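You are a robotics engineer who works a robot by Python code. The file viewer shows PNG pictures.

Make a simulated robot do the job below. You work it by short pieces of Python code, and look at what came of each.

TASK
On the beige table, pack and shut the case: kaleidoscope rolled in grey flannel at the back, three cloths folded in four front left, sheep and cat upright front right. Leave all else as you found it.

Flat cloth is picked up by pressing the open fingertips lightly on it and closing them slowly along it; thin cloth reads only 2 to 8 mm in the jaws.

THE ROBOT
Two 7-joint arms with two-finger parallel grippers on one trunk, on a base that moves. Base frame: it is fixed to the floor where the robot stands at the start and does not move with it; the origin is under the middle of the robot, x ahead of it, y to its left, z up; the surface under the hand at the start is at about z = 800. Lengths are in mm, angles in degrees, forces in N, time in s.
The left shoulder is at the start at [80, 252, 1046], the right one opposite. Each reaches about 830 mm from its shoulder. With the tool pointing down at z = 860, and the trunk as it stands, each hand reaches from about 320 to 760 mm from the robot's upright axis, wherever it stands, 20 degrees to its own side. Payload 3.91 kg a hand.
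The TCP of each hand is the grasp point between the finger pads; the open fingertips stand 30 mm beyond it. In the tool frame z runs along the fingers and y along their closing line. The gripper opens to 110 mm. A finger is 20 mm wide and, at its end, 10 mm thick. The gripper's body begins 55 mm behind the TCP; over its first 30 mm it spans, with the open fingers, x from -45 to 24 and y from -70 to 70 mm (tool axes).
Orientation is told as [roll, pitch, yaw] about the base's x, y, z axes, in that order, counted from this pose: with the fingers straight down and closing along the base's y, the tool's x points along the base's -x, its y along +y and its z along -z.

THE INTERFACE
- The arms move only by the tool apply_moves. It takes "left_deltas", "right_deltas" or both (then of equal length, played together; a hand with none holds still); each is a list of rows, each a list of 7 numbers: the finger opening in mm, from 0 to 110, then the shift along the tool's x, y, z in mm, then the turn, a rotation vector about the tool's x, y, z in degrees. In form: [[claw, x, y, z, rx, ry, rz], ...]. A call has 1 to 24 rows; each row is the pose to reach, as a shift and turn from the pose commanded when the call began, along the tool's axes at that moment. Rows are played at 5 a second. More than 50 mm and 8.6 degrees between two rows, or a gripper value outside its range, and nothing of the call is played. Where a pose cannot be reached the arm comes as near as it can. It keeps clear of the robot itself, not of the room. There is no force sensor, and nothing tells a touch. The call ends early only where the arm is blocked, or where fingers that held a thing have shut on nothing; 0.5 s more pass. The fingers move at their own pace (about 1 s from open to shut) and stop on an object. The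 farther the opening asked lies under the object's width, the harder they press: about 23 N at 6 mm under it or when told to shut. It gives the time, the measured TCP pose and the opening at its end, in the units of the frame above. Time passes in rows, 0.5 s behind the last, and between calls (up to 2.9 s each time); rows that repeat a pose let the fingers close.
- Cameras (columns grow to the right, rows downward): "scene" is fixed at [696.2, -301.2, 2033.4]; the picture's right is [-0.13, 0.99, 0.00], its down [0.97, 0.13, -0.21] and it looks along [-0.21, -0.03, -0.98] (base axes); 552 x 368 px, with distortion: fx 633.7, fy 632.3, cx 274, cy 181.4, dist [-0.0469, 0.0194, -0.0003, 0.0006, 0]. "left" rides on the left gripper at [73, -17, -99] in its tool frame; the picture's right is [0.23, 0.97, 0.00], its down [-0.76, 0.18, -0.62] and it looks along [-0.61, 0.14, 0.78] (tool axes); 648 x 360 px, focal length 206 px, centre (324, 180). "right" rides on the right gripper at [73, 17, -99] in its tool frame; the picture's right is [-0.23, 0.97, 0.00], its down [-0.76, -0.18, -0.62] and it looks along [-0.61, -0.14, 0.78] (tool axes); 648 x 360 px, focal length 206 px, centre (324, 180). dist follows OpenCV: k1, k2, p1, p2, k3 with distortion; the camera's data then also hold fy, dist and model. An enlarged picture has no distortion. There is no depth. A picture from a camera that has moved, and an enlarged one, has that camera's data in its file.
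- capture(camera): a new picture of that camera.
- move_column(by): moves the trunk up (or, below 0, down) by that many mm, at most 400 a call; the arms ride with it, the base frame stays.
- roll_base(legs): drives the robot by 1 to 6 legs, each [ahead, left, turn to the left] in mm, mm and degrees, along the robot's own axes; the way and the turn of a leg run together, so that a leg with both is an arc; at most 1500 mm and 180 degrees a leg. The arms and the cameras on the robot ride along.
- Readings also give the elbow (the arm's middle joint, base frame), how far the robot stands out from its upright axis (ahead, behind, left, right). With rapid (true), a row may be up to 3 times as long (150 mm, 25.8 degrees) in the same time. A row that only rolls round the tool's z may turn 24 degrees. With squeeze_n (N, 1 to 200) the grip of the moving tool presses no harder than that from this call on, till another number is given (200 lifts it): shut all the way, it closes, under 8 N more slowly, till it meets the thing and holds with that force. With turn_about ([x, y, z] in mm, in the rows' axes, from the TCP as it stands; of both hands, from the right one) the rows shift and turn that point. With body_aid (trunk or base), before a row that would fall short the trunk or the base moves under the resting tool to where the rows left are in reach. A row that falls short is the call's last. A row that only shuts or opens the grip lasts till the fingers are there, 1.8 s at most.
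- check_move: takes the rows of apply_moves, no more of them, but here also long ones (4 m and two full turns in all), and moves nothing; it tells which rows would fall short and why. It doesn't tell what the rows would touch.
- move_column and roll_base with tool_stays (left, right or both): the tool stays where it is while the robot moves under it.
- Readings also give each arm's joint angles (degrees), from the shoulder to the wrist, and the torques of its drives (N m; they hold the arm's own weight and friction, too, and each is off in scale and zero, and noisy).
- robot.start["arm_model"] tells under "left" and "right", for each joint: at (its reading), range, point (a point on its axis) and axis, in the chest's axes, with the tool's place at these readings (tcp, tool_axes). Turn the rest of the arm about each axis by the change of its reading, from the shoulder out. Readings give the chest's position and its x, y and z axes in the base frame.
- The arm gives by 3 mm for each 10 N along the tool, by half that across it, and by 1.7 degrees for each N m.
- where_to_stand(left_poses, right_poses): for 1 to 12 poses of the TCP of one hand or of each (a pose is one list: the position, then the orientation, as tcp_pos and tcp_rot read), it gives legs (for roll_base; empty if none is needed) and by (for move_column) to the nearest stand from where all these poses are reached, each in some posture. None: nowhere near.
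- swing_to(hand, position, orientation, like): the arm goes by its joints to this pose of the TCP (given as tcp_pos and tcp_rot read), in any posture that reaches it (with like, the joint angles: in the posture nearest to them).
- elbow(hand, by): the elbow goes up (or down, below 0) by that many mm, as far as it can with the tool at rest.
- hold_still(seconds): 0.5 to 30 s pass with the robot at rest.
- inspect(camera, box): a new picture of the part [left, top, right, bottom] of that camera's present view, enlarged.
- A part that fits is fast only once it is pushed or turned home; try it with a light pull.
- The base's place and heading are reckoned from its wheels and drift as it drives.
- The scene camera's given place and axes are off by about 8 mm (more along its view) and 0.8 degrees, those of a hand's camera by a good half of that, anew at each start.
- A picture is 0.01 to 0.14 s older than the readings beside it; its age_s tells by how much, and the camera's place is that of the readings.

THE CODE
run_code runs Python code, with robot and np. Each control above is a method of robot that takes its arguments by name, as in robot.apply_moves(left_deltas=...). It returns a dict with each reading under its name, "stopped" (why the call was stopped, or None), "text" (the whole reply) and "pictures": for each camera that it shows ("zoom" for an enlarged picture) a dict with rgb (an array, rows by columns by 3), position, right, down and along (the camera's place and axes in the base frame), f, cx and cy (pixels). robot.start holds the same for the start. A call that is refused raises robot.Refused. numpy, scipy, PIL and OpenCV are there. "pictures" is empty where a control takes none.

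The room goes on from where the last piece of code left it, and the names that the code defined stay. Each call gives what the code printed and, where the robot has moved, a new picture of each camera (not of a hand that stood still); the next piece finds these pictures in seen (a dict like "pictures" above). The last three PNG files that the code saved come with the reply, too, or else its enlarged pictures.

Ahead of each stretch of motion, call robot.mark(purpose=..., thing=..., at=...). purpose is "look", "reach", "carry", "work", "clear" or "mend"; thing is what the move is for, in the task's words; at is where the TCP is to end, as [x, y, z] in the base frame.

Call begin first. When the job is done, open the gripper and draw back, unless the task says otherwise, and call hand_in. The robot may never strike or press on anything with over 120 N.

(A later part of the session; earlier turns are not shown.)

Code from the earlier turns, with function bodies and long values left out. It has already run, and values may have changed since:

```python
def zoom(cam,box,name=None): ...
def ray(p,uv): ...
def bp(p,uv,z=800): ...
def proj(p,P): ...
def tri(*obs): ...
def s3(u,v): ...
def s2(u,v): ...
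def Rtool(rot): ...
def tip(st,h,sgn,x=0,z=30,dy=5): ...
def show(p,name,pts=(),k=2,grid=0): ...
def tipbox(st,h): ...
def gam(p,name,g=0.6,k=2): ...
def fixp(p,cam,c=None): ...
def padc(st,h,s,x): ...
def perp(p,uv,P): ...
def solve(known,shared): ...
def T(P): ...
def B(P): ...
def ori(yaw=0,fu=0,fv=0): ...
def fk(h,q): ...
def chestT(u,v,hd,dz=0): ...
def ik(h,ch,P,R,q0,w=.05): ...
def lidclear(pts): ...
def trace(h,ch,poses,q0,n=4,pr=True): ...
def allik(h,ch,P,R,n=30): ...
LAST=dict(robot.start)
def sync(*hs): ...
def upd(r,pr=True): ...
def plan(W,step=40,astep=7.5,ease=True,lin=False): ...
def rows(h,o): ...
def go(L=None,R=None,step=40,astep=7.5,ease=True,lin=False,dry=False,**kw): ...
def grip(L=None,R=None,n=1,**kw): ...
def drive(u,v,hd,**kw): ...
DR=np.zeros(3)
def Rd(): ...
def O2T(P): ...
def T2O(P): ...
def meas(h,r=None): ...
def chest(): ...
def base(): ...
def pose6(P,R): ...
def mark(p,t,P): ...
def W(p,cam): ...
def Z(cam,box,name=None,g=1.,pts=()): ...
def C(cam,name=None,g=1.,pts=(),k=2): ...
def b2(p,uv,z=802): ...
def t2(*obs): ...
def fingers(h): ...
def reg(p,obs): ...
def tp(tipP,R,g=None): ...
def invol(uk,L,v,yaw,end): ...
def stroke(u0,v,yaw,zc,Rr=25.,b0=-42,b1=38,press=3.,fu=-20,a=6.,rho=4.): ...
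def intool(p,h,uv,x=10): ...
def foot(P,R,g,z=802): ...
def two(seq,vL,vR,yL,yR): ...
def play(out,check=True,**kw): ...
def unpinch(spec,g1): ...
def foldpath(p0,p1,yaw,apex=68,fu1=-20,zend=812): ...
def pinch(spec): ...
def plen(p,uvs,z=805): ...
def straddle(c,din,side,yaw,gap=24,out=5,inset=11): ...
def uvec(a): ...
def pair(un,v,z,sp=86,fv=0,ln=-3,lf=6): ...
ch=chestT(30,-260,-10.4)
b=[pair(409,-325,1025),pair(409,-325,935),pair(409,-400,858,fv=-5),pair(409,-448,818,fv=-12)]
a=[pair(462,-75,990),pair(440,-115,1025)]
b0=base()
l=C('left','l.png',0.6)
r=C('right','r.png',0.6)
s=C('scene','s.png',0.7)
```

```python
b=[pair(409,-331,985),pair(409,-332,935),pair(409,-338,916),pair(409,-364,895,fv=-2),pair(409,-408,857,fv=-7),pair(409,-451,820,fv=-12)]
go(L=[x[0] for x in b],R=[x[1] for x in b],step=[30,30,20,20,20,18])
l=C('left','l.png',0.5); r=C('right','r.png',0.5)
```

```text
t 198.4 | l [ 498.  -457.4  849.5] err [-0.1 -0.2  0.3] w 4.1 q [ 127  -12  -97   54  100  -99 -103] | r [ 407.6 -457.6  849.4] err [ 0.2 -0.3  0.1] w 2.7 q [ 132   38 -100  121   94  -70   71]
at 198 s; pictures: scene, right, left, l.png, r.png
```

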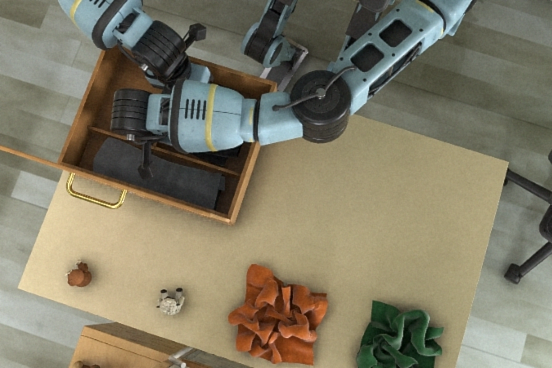

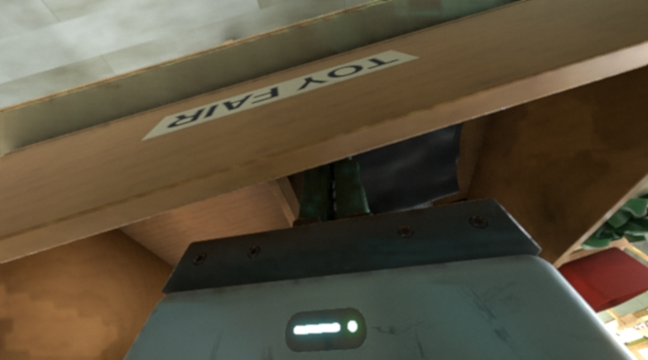

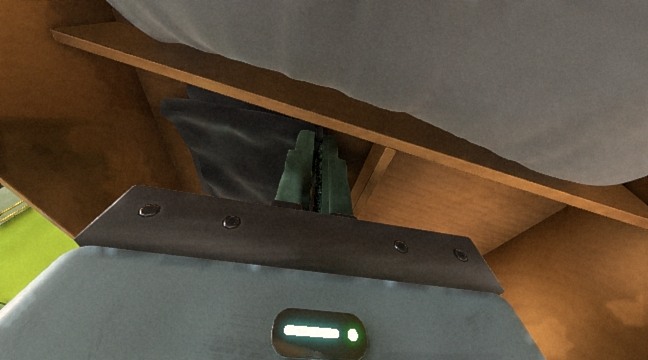

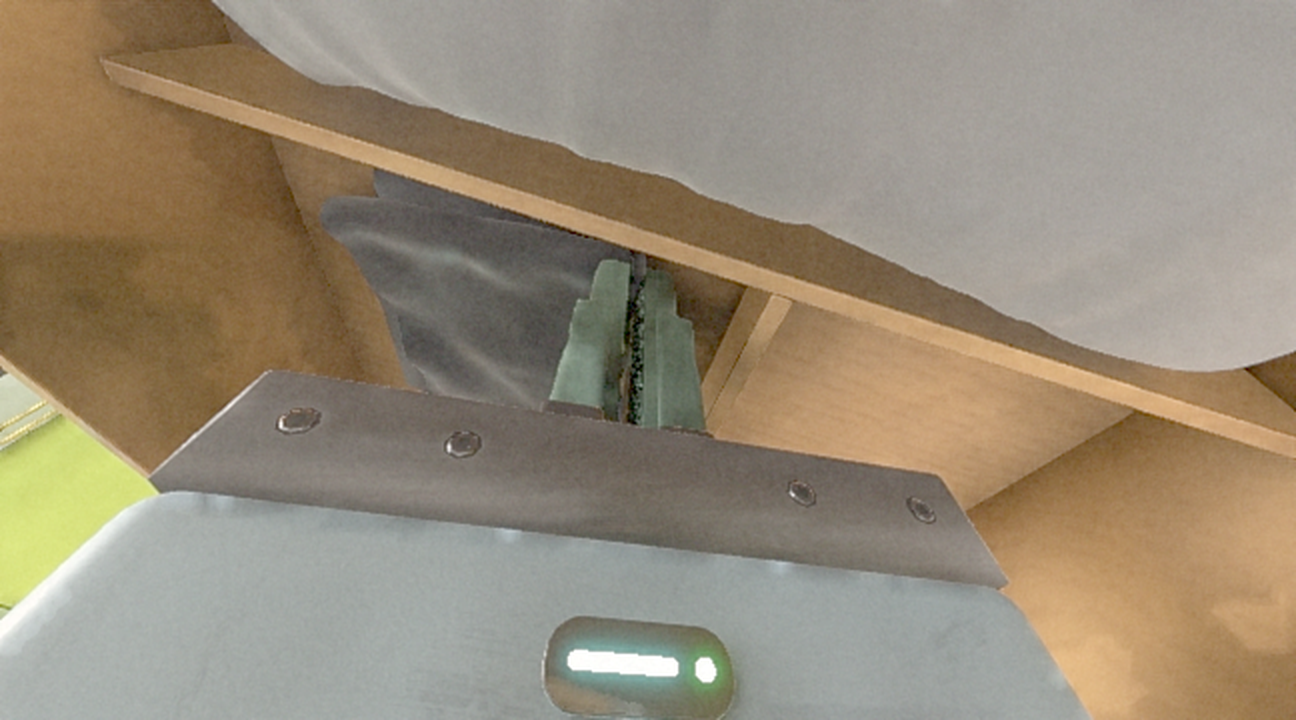

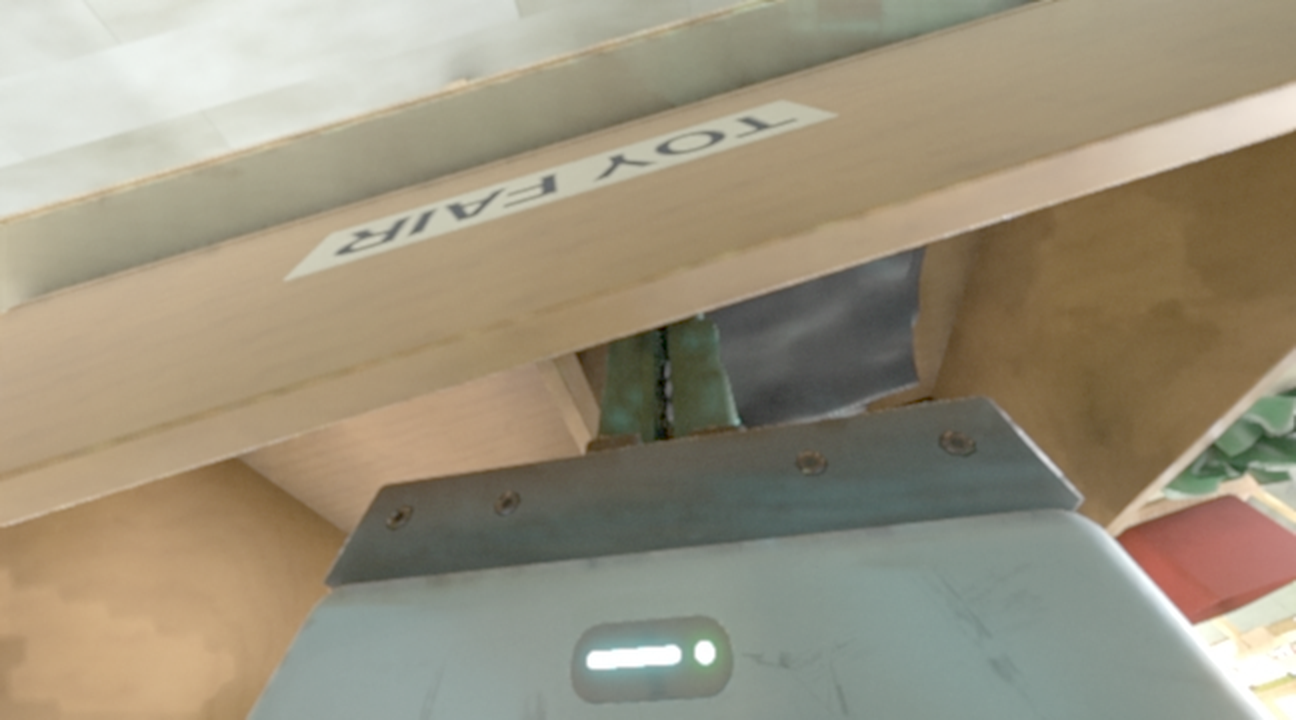

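```python
so=Z('scene',[222,255,342,368],'so.png',0.9)
sg=Z('scene',[345,285,455,368],'sg.png',0.7)
```

```text
at 198 s; pictures: so.png, sg.png
```

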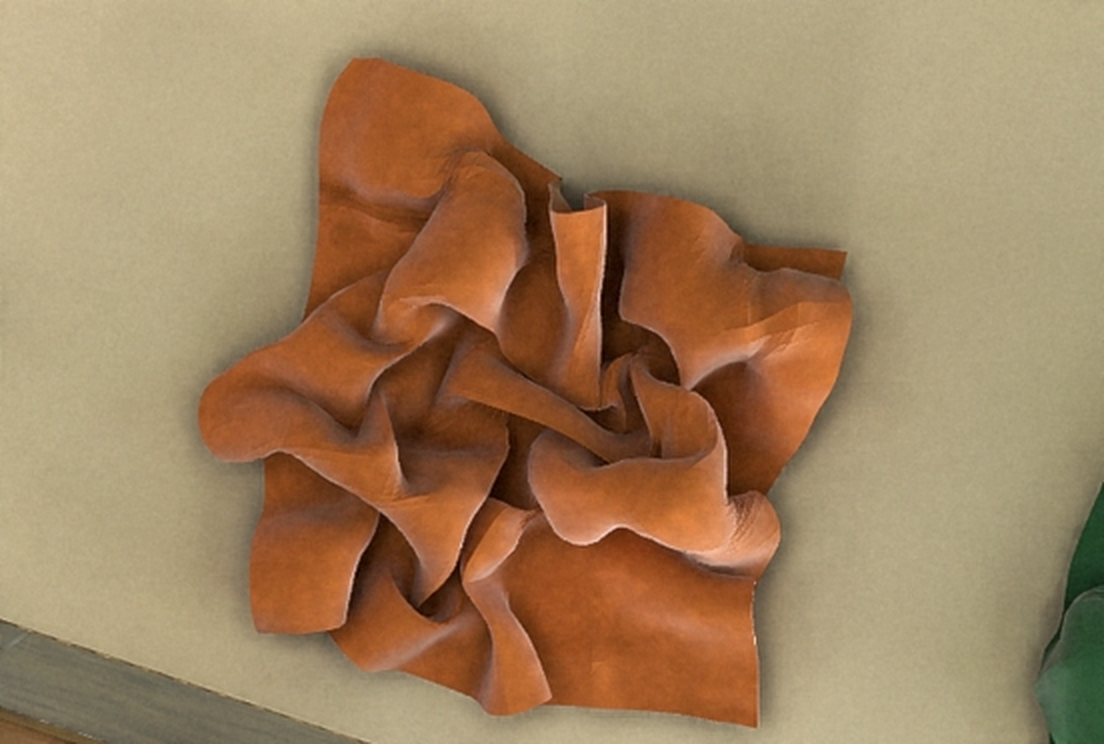

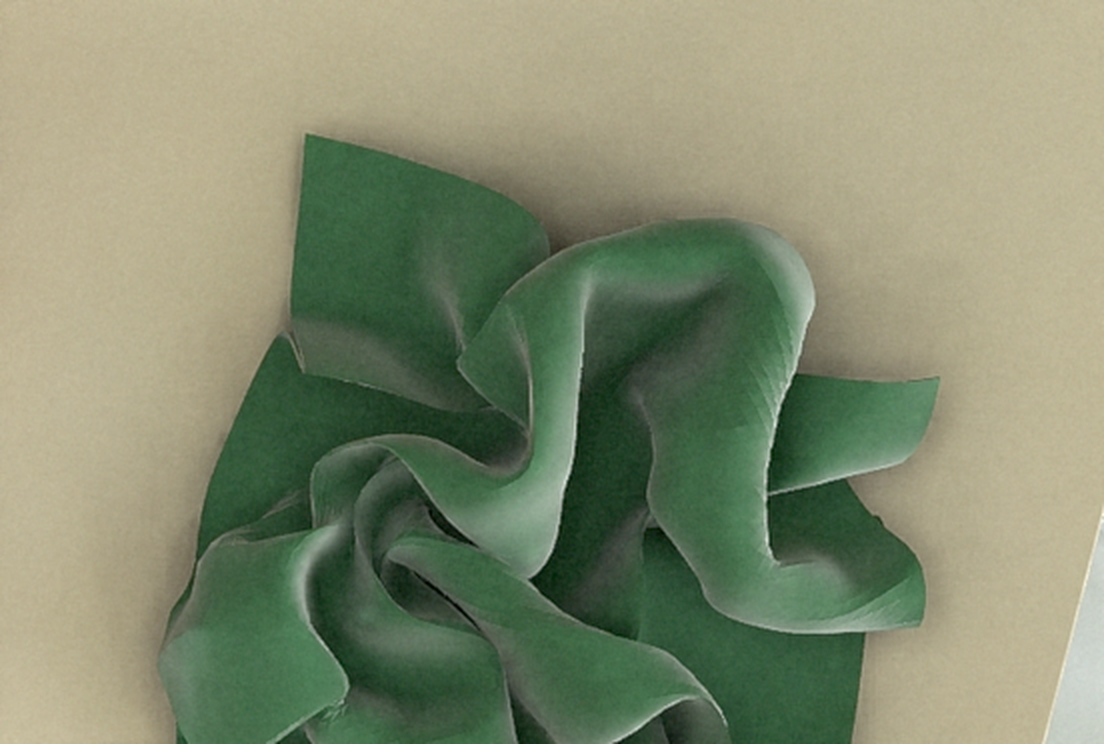

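```python
mark('clear','black cloth',[440,-180,975])
grip(L=22,R=22)
b=[pair(409,-456,835,fv=-12),pair(409,-460,858,fv=-9),pair(409,-445,915,fv=-2)]
Lw=[x[0] for x in b]+[tp([490,-330,950],ori(-135,3),26),tp([450,-190,945],ori(-50,0),26)]
Rw=[x[1] for x in b]+[tp([410,-440,945],ori(-5,0),26),tp([420,-420,945],ori(-15,0),26)]
go(L=Lw,R=Rw,step=[12,18,30,40,40],astep=8.2)
s=Z('scene',[150,50,290,190],'s.png',0.5)
```

```text
t 198.9 | l [ 498.1 -457.4  849.3] err [-0.  -0.2  0.1] w 21.9 q [ 127  -12  -97   54  100  -99 -103] | r [ 407.6 -457.5  849.3] err [ 0.2 -0.2 -0. ] w 21.9 q [ 132   38 -100  121   94  -70   71]
t 203.8 | l [ 449.9 -190.6  975.6] err [-0.1 -0.6  0.6] w 25.9 q [149  44 -96 119 111 -91  35] | r [ 419.3 -420.3  975.2] err [-0.7 -0.3  0.2] w 25.9 q [148  24 -95 108 112 -88  87]
at 204 s; pictures: scene, right, left, s.png
```

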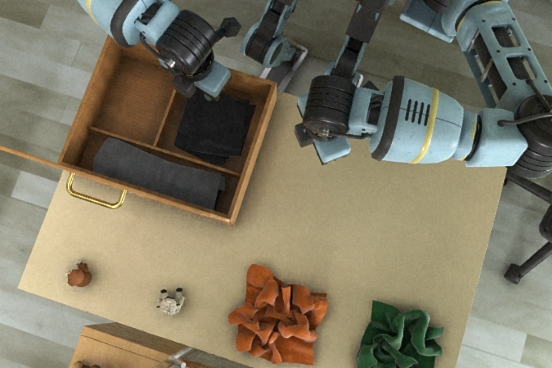

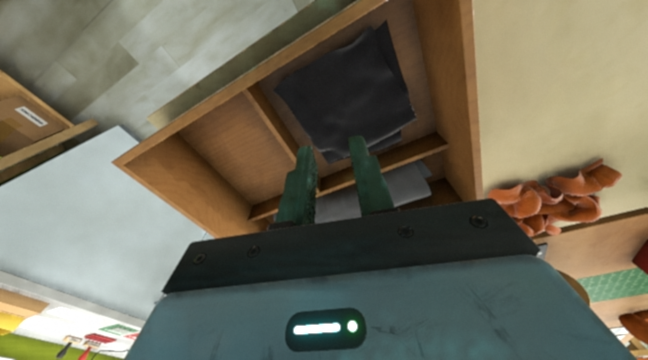

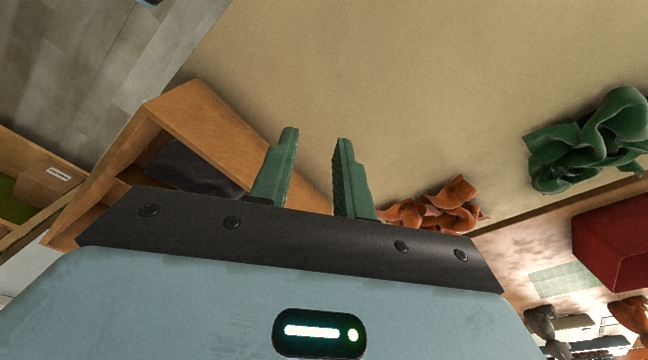

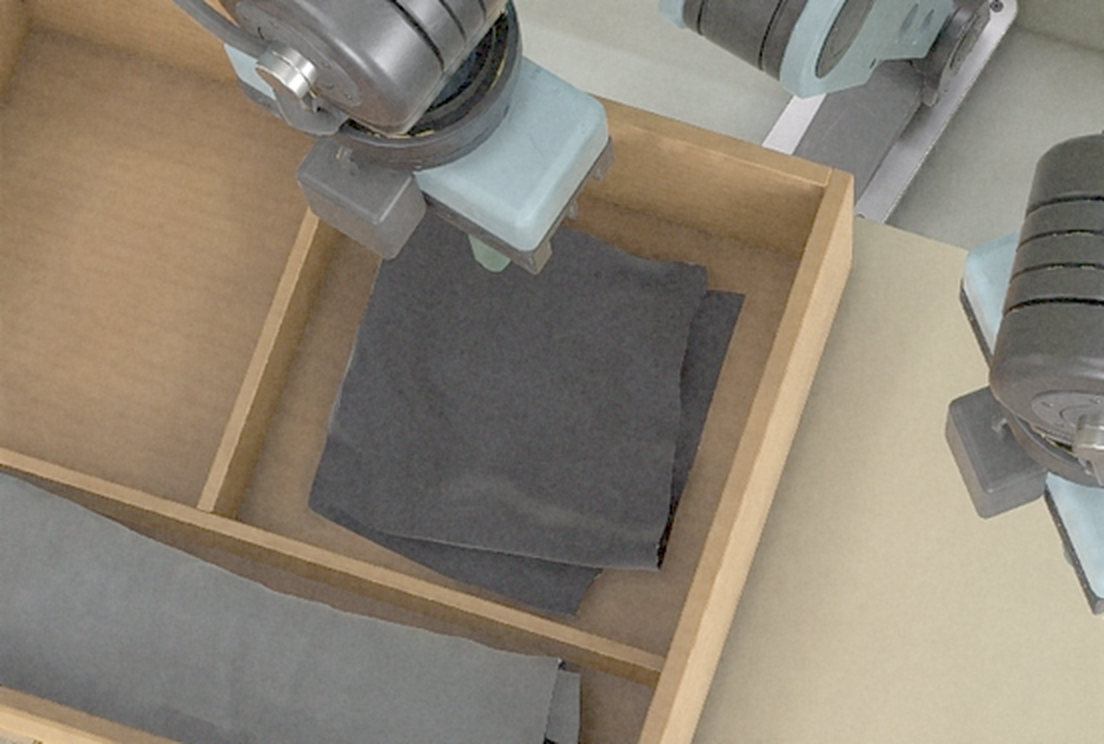

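```python
for uv in [(706,267),(745,295),(658,568),(575,614),(309,505)]: print(uv,b2(s,uv,813).round(0))
rr=Z('right',[260,10,440,170],'r.png',0.45)
for uv,z in [((305,133),803),((290,330),803),((480,185),808),((545,240),803),((940,378),815),((905,460),820),((795,375),810)]: print('g',uv,b2(sg,uv,z).round(0))
s=C('scene'); print('caster',b2(s,(1025,548),30))
ch=chestT(70,-90,10)
trace('right',ch,[tp([500,-50,945],ori(5))[:2],tp([690,22,802],ori(0))[:2],tp([590,-80,830],ori(0))[:2]],LAST['right_joint angles'])
trace('left',ch,[tp([450,157,945],ori(-30))[:2],tp([690,130,802],ori(-20))[:2],tp([500,105,1055],ori(0))[:2]],LAST['left_joint angles'])
```

```text
(706, 267) [ 372. -350.  813.]
(745, 295) [ 378. -333.  813.]
(658, 568) [ 490. -330.  813.]
(575, 614) [ 516. -354.  813.]
(309, 505) [ 508. -463.  813.]
g (305, 133) [676.   1. 803.]
g (290, 330) [717.  10. 803.]
g (480, 185) [675.  39. 808.]
g (545, 240) [682.  57. 803.]
g (940, 378) [684. 142. 815.]
g (905, 460) [703. 138. 820.]
g (795, 375) [693. 114. 810.]
caster [420.7 506.9  30. ]
right [500. -50. 975.] err 0.0 [147.  20. -96. 107. 112. -86.  90.] elb [ 500. -358. 1173.] lid 148
right [690.  22. 832.] err 0.0 [ 127.   -2. -104.   50.  102.  -81.   60.] elb [ 513. -228. 1061.] lid 142
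right [590. -80. 860.] err 0.0 [ 136.   24. -106.   98.  100.  -78.   82.] elb [ 518. -374. 1107.] lid 93
left [450. 157. 975.] err 0.0 [148.  45. -97. 122. 111. -90.  36.] elb [ 298.  425. 1152.] lid 496
left [690. 130. 832.] err 0.0 [ 128.   13. -104.   59.  100.  -81.   15.] elb [ 423.  278. 1063.] lid 427
left [ 500.  105. 1085.] err 0.0 [157.  30. -94.  99. 121. -98.  61.] elb [ 330.  355. 1215.] lid 434
at 204 s; pictures: r.png
```

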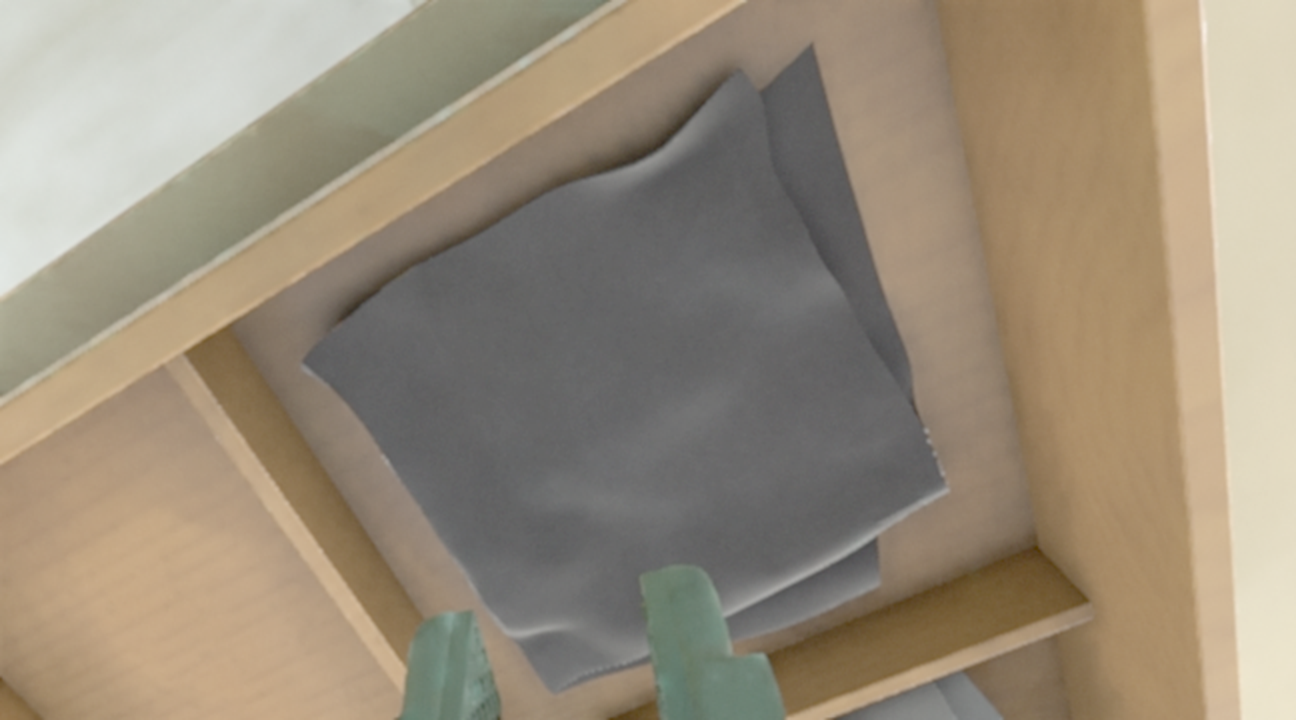

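```python
pg=np.array([685,23,801.8])
mark('reach','green cloth',pg+[0,0,55])
drive(70,-90,10)
go(L=[tp([500,150,930],ori(-25),26),tp([560,150,915],ori(-20),26)],R=[tp([640,5,900],ori(0),24),tp(pg+[0,0,28],ori(0),24)],step=[40,30])
fp=foot(pg,ori(0),24)
r=C('right','r.png',0.6,fp); l=C('left','l.png',0.6,fp); s=C('scene','s.png',0.8,fp)
```

```text
t 206.4 stopped None
  left [457.9 150.2 975.1] err [0. 0. 0.] w 25.9 q [149.  44. -96. 119. 111. -91.  35.] elb [ 300.  416. 1147.]
  right [509.8 -75.3 974.9] err [0. 0. 0.] w 25.9 q [148.  24. -95. 108. 112. -88.  87.] elb [ 495. -384. 1165.]
base [ 70.2 -94.7  10.2]
t 208.6 | l [559.8 149.7 944.6] err [-0.2 -0.3 -0.4] w 25.9 q [ 143   34 -100   97  106  -89   32] | r [685.2  23.1 859.7] err [ 0.2  0.1 -0.1] w 22.7 q [ 130   -2 -103   50  103  -85   60]
at 209 s; pictures: scene, right, left, r.png, l.png, s.png
```

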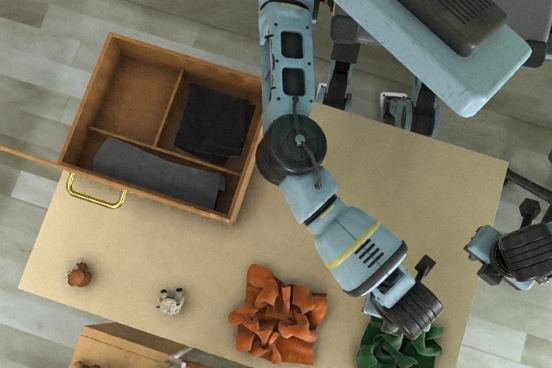

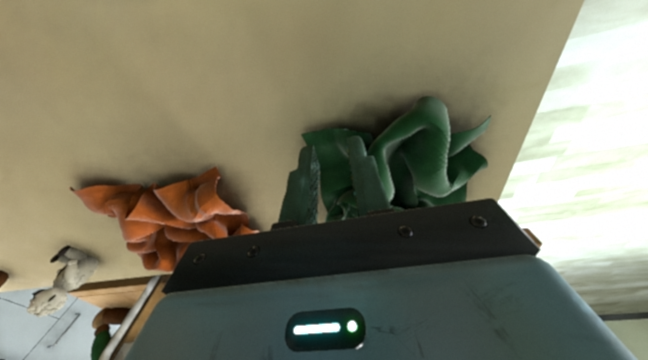

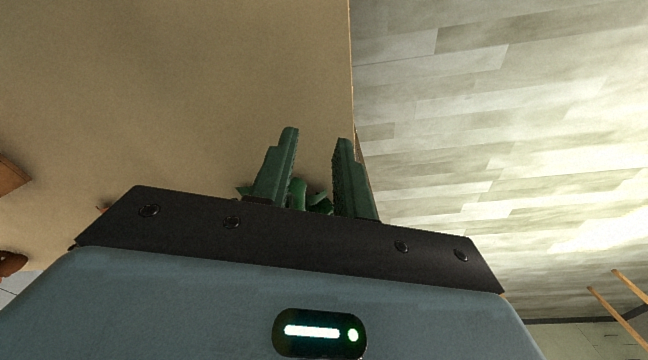

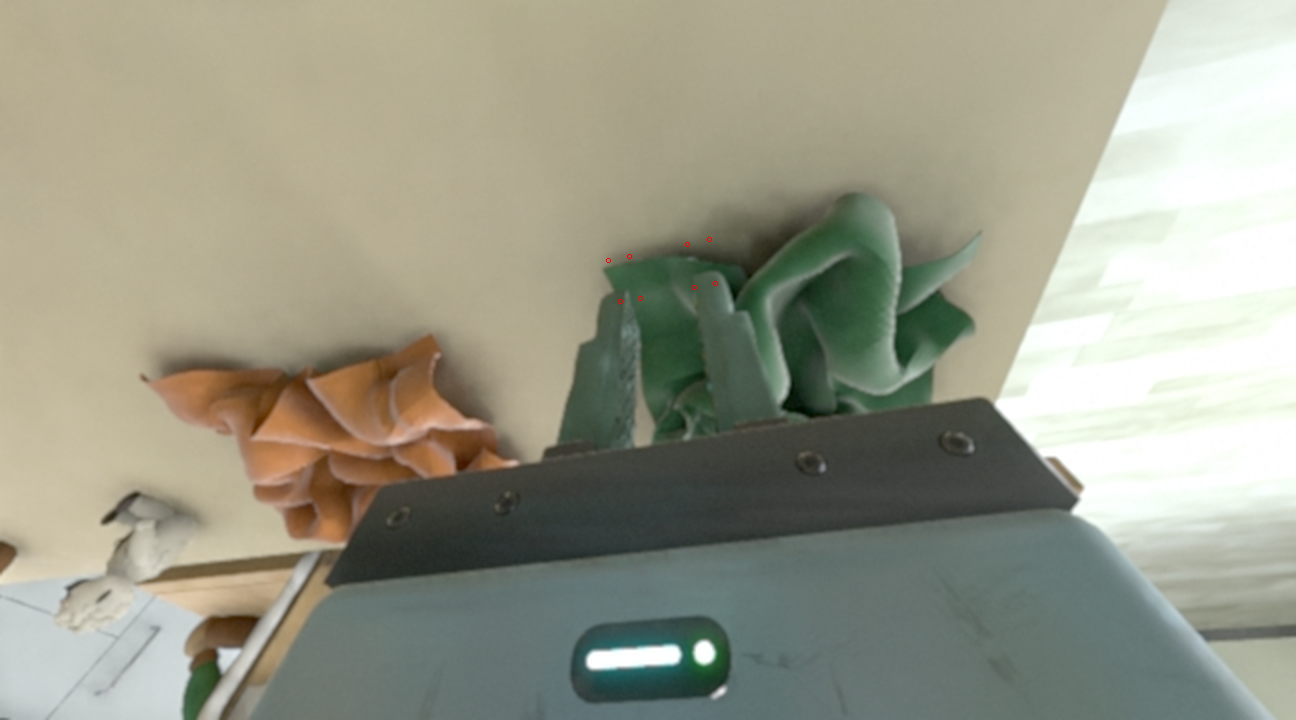

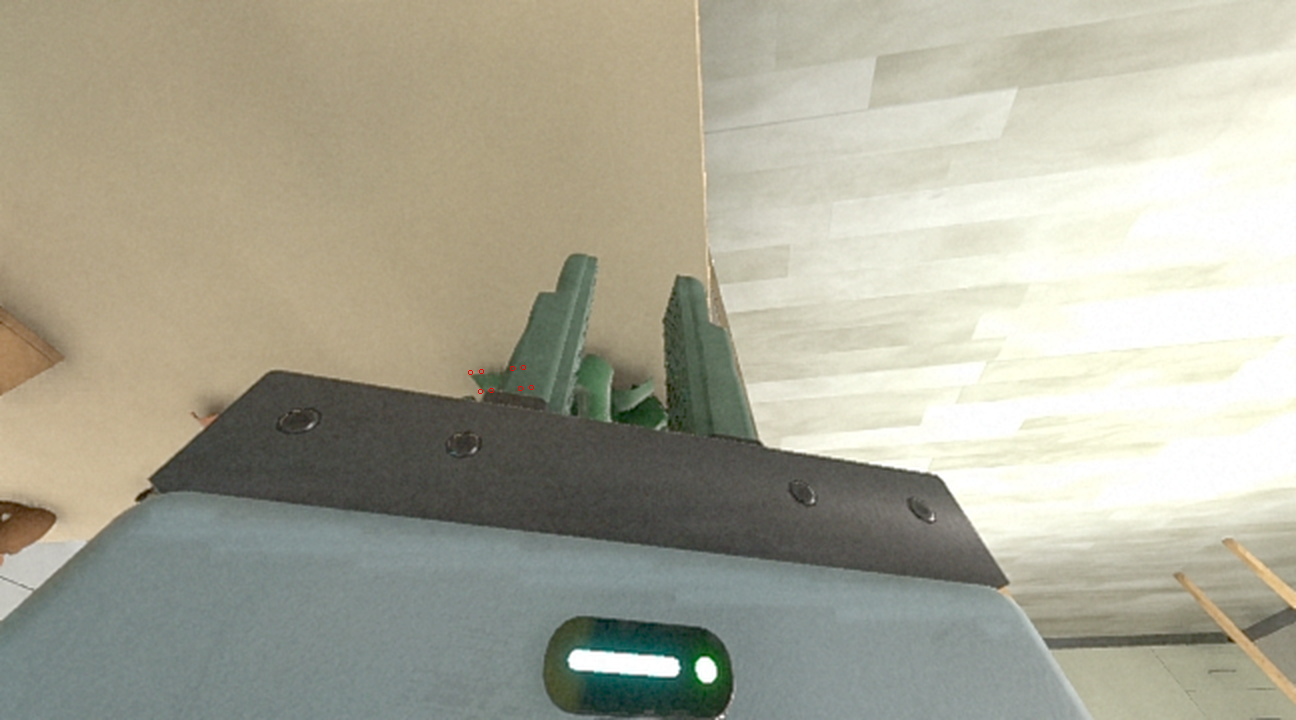

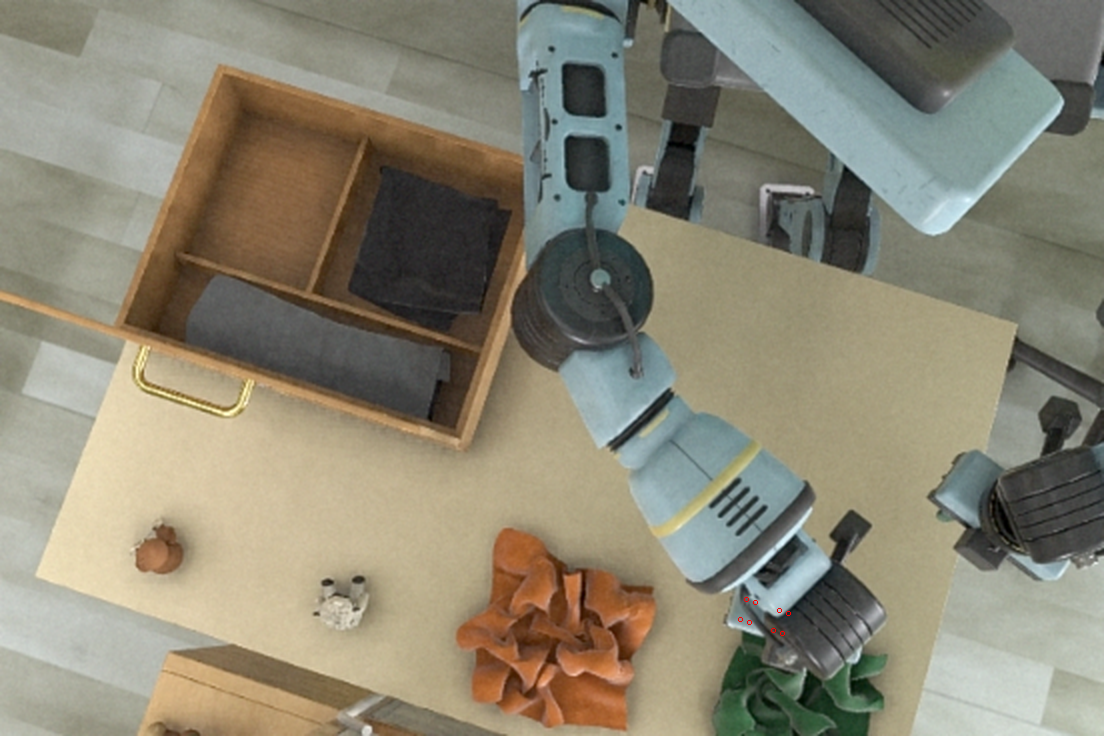

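```python
pg=np.array([689,23.5,801.6])
go(R=[tp(pg+[0,0,8],ori(0)),tp(pg,ori(0))],step=[14,6])
mark('work','green cloth',[610,-55,910])
pinch({'right':[0,-9,0]})
go(R=[tp([682,8,825],ori(0)),tp([650,-22,865],ori(-8)),tp([608,-58,880],ori(-15))],step=[14,25,25])
s=Z('scene',[330,240,480,368],'s.png',0.7); l=C('left','l.png',0.6); r=C('right','r.png',0.6)
```

```text
t 209.6 | r [688.6  23.9 834. ] err [-0.4  0.4  2.4] w 22.7 q [ 128   -3 -103   48  102  -83   59]
t 210.9 | r [689.2  15.2 834.1] err [0.2 0.7 2.5] w 3.0 q [ 128   -1 -103   51  101  -82   60]
t 212.9 | r [607.7 -58.2 910. ] err [-0.3 -0.2  0. ] w 1.6 q [ 140   19 -102   88  106  -84   92]
at 213 s; pictures: scene, right, s.png, l.png, r.png
```

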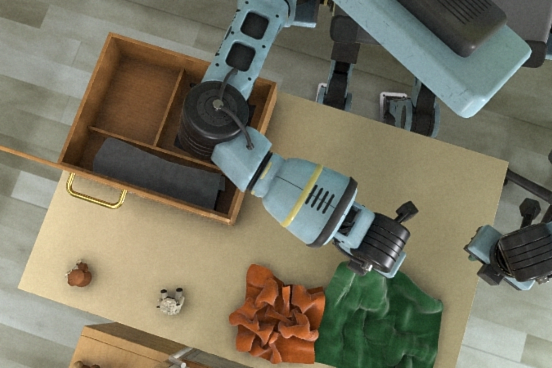

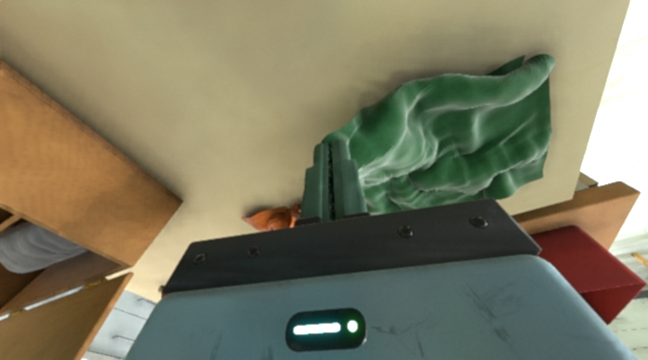

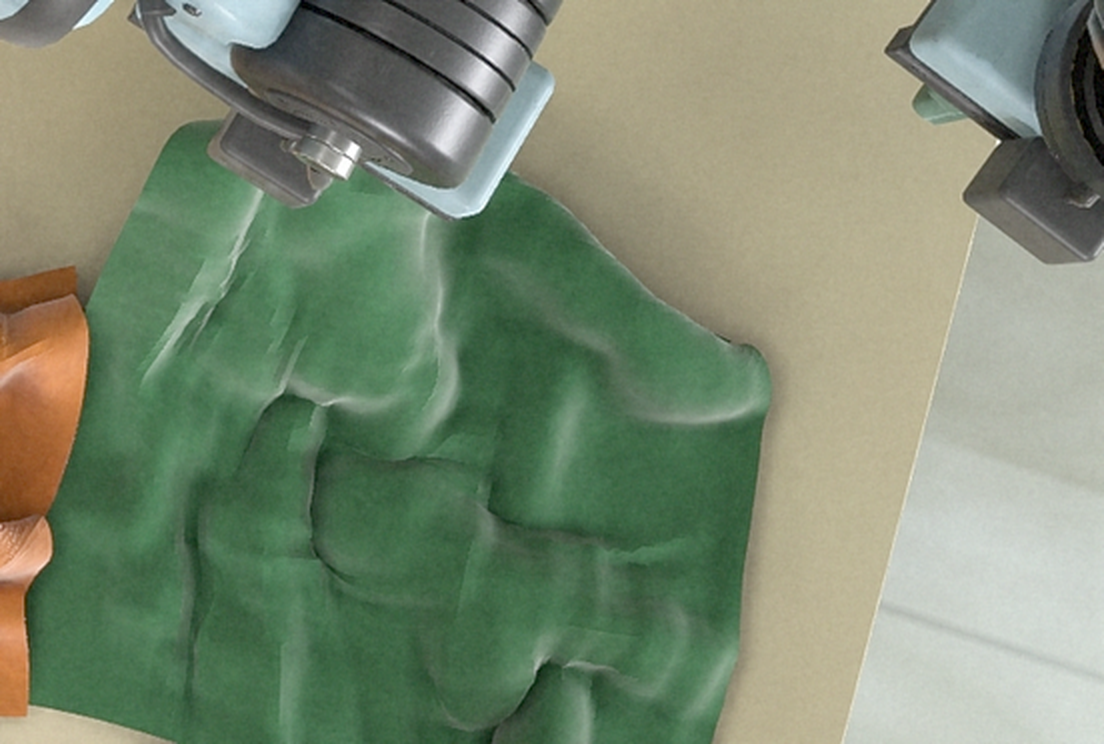

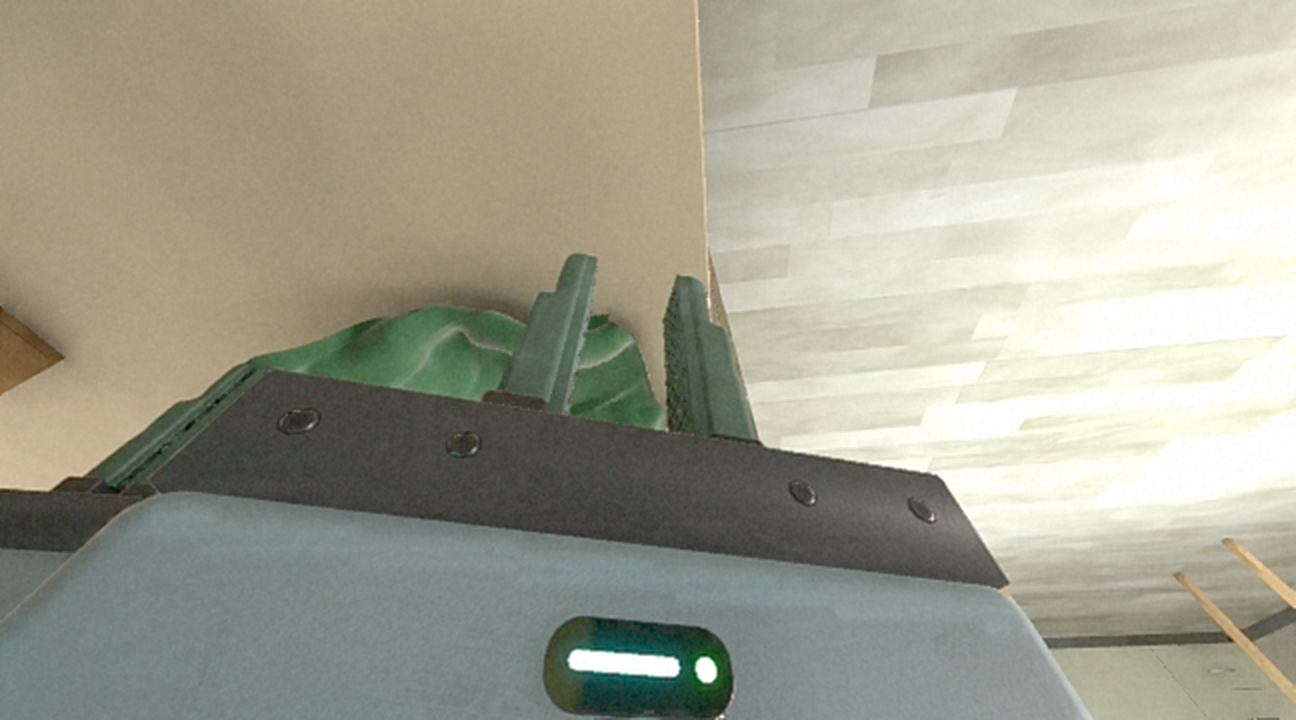

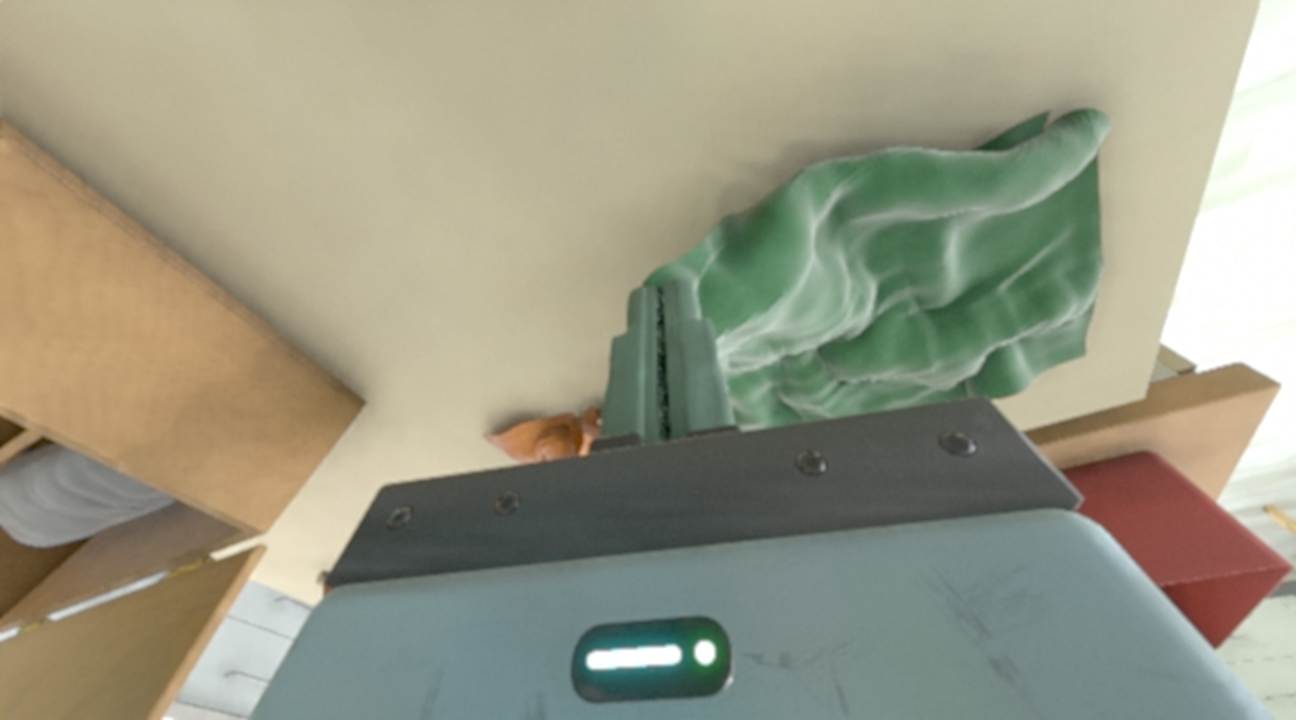

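```python
r2=Z('right',[440,35,580,115],'r.png',0.55); l2=Z('left',[230,130,350,200],'l.png',0.6); s2_=Z('scene',[400,275,460,325],'s.png',0.7)
print(b2(r,(1048,112),803),b2(r,(1108,122),815),b2(r,(975,150),803),b2(r,(1085,355),803))
```

```text
[639.3 114.9 803. ] [649.1 129.1 815. ] [641.3  86.2 803. ] [804.6 144.  803. ]
at 213 s; pictures: r.png, l.png, s.png
```

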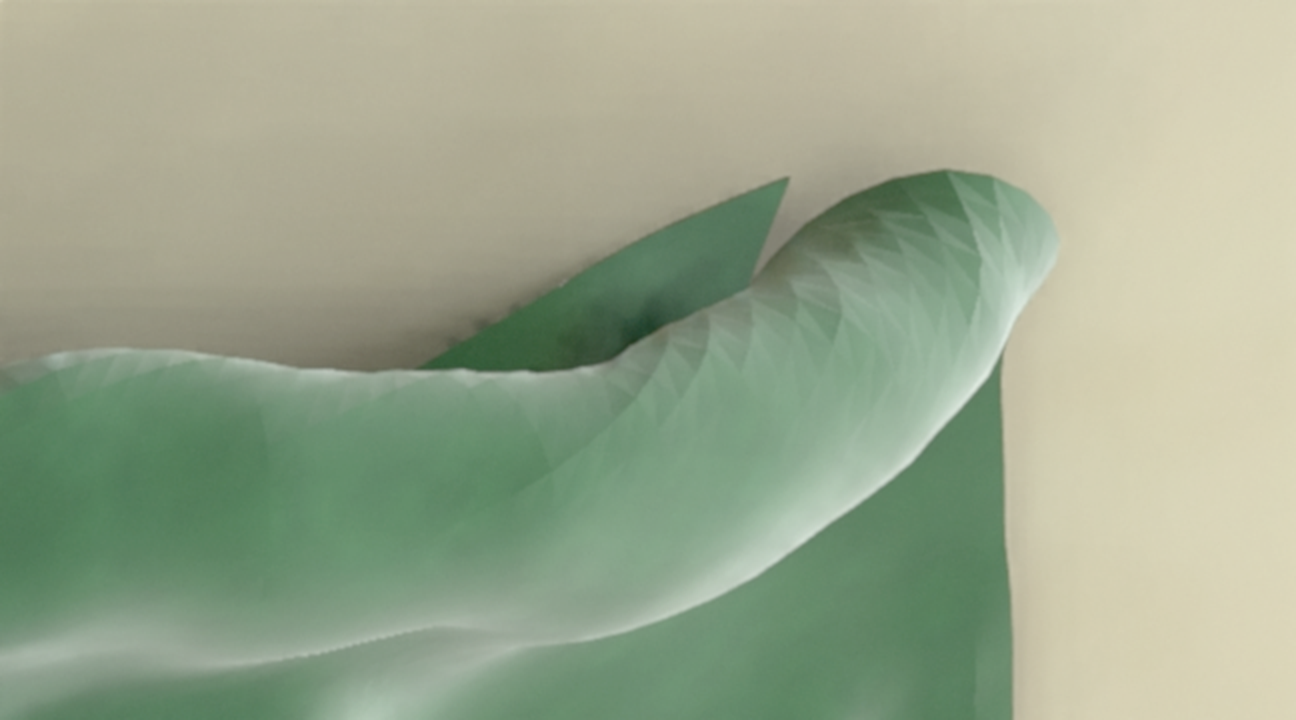

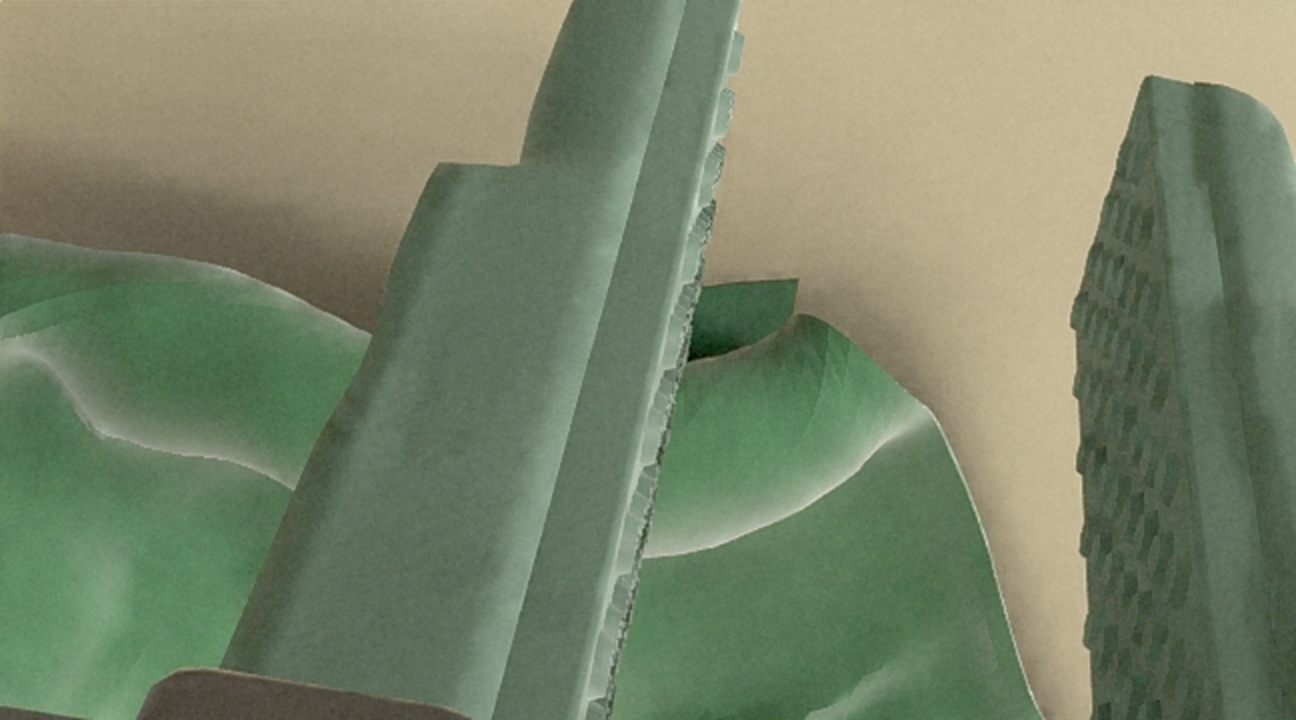

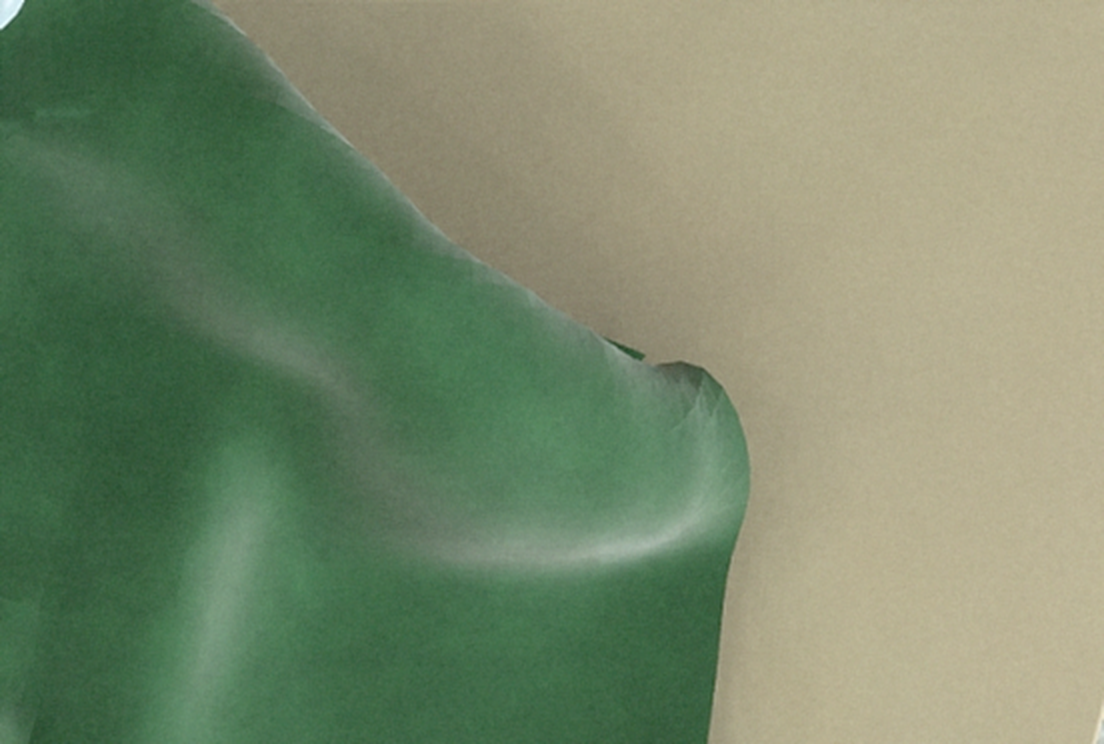

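```python
print(t2((l2,(797,279)),(r2,(790,177)))); print(t2((s2_,(645,356)),(r2,(790,177))))
for uv in [(790,177),(570,280),(420,368),(750,287)]: print(uv,b2(r2,uv,803).round(0))
for uv in [(797,279),(705,286),(795,315)]: print(uv,b2(l2,uv,803).round(0))
for uv in [(645,356),(608,338),(450,245),(680,362),(748,470)]: print(uv,b2(s2_,uv,803).round(0),b2(s2_,uv,825).round(0))
```

```text
(array([638.9, 117.5, 800.7]), [1.2, 1.2])
(array([637.4, 115.9, 805.3]), [1.1, 1.1])
(790, 177) [639. 116. 803.]
(570, 280) [639.  98. 803.]
(420, 368) [641.  84. 803.]
(750, 287) [648. 113. 803.]
(797, 279) [636. 118. 803.]
(705, 286) [636. 105. 803.]
(795, 315) [642. 117. 803.]
(645, 356) [637. 117. 803.] [638. 112. 825.]
(608, 338) [636. 112. 803.] [638. 107. 825.]
(450, 245) [631.  89. 803.] [633.  85. 825.]
(680, 362) [636. 122. 803.] [638. 117. 825.]
(748, 470) [646. 134. 803.] [648. 128. 825.]
at 213 s; pictures: none, as the robot has not moved
```

```python
pl=np.array([647,96,801.6])
mark('reach','green cloth',pl+[0,0,30])
go(L=[tp([595,110,850],ori(-6),22),tp([618,96,812],ori(0,-3),22),tp([632,96,808],ori(0,-2),22),tp([647,96,807],ori(0),22)],step=[30,20,10,8])
fp=foot(pl,ori(0),22)
l=Z('left',[230,70,420,190],'l.png',0.55,fp); r=Z('right',[440,35,620,135],'r.png',0.55,fp)
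```

```text
t 215.3 | l [646.8  96.4 837.1] err [-0.2  0.4  0.1] w 21.9 q [ 130   16 -104   73  100  -81   45]
at 215 s; pictures: scene, left, l.png, r.png
```

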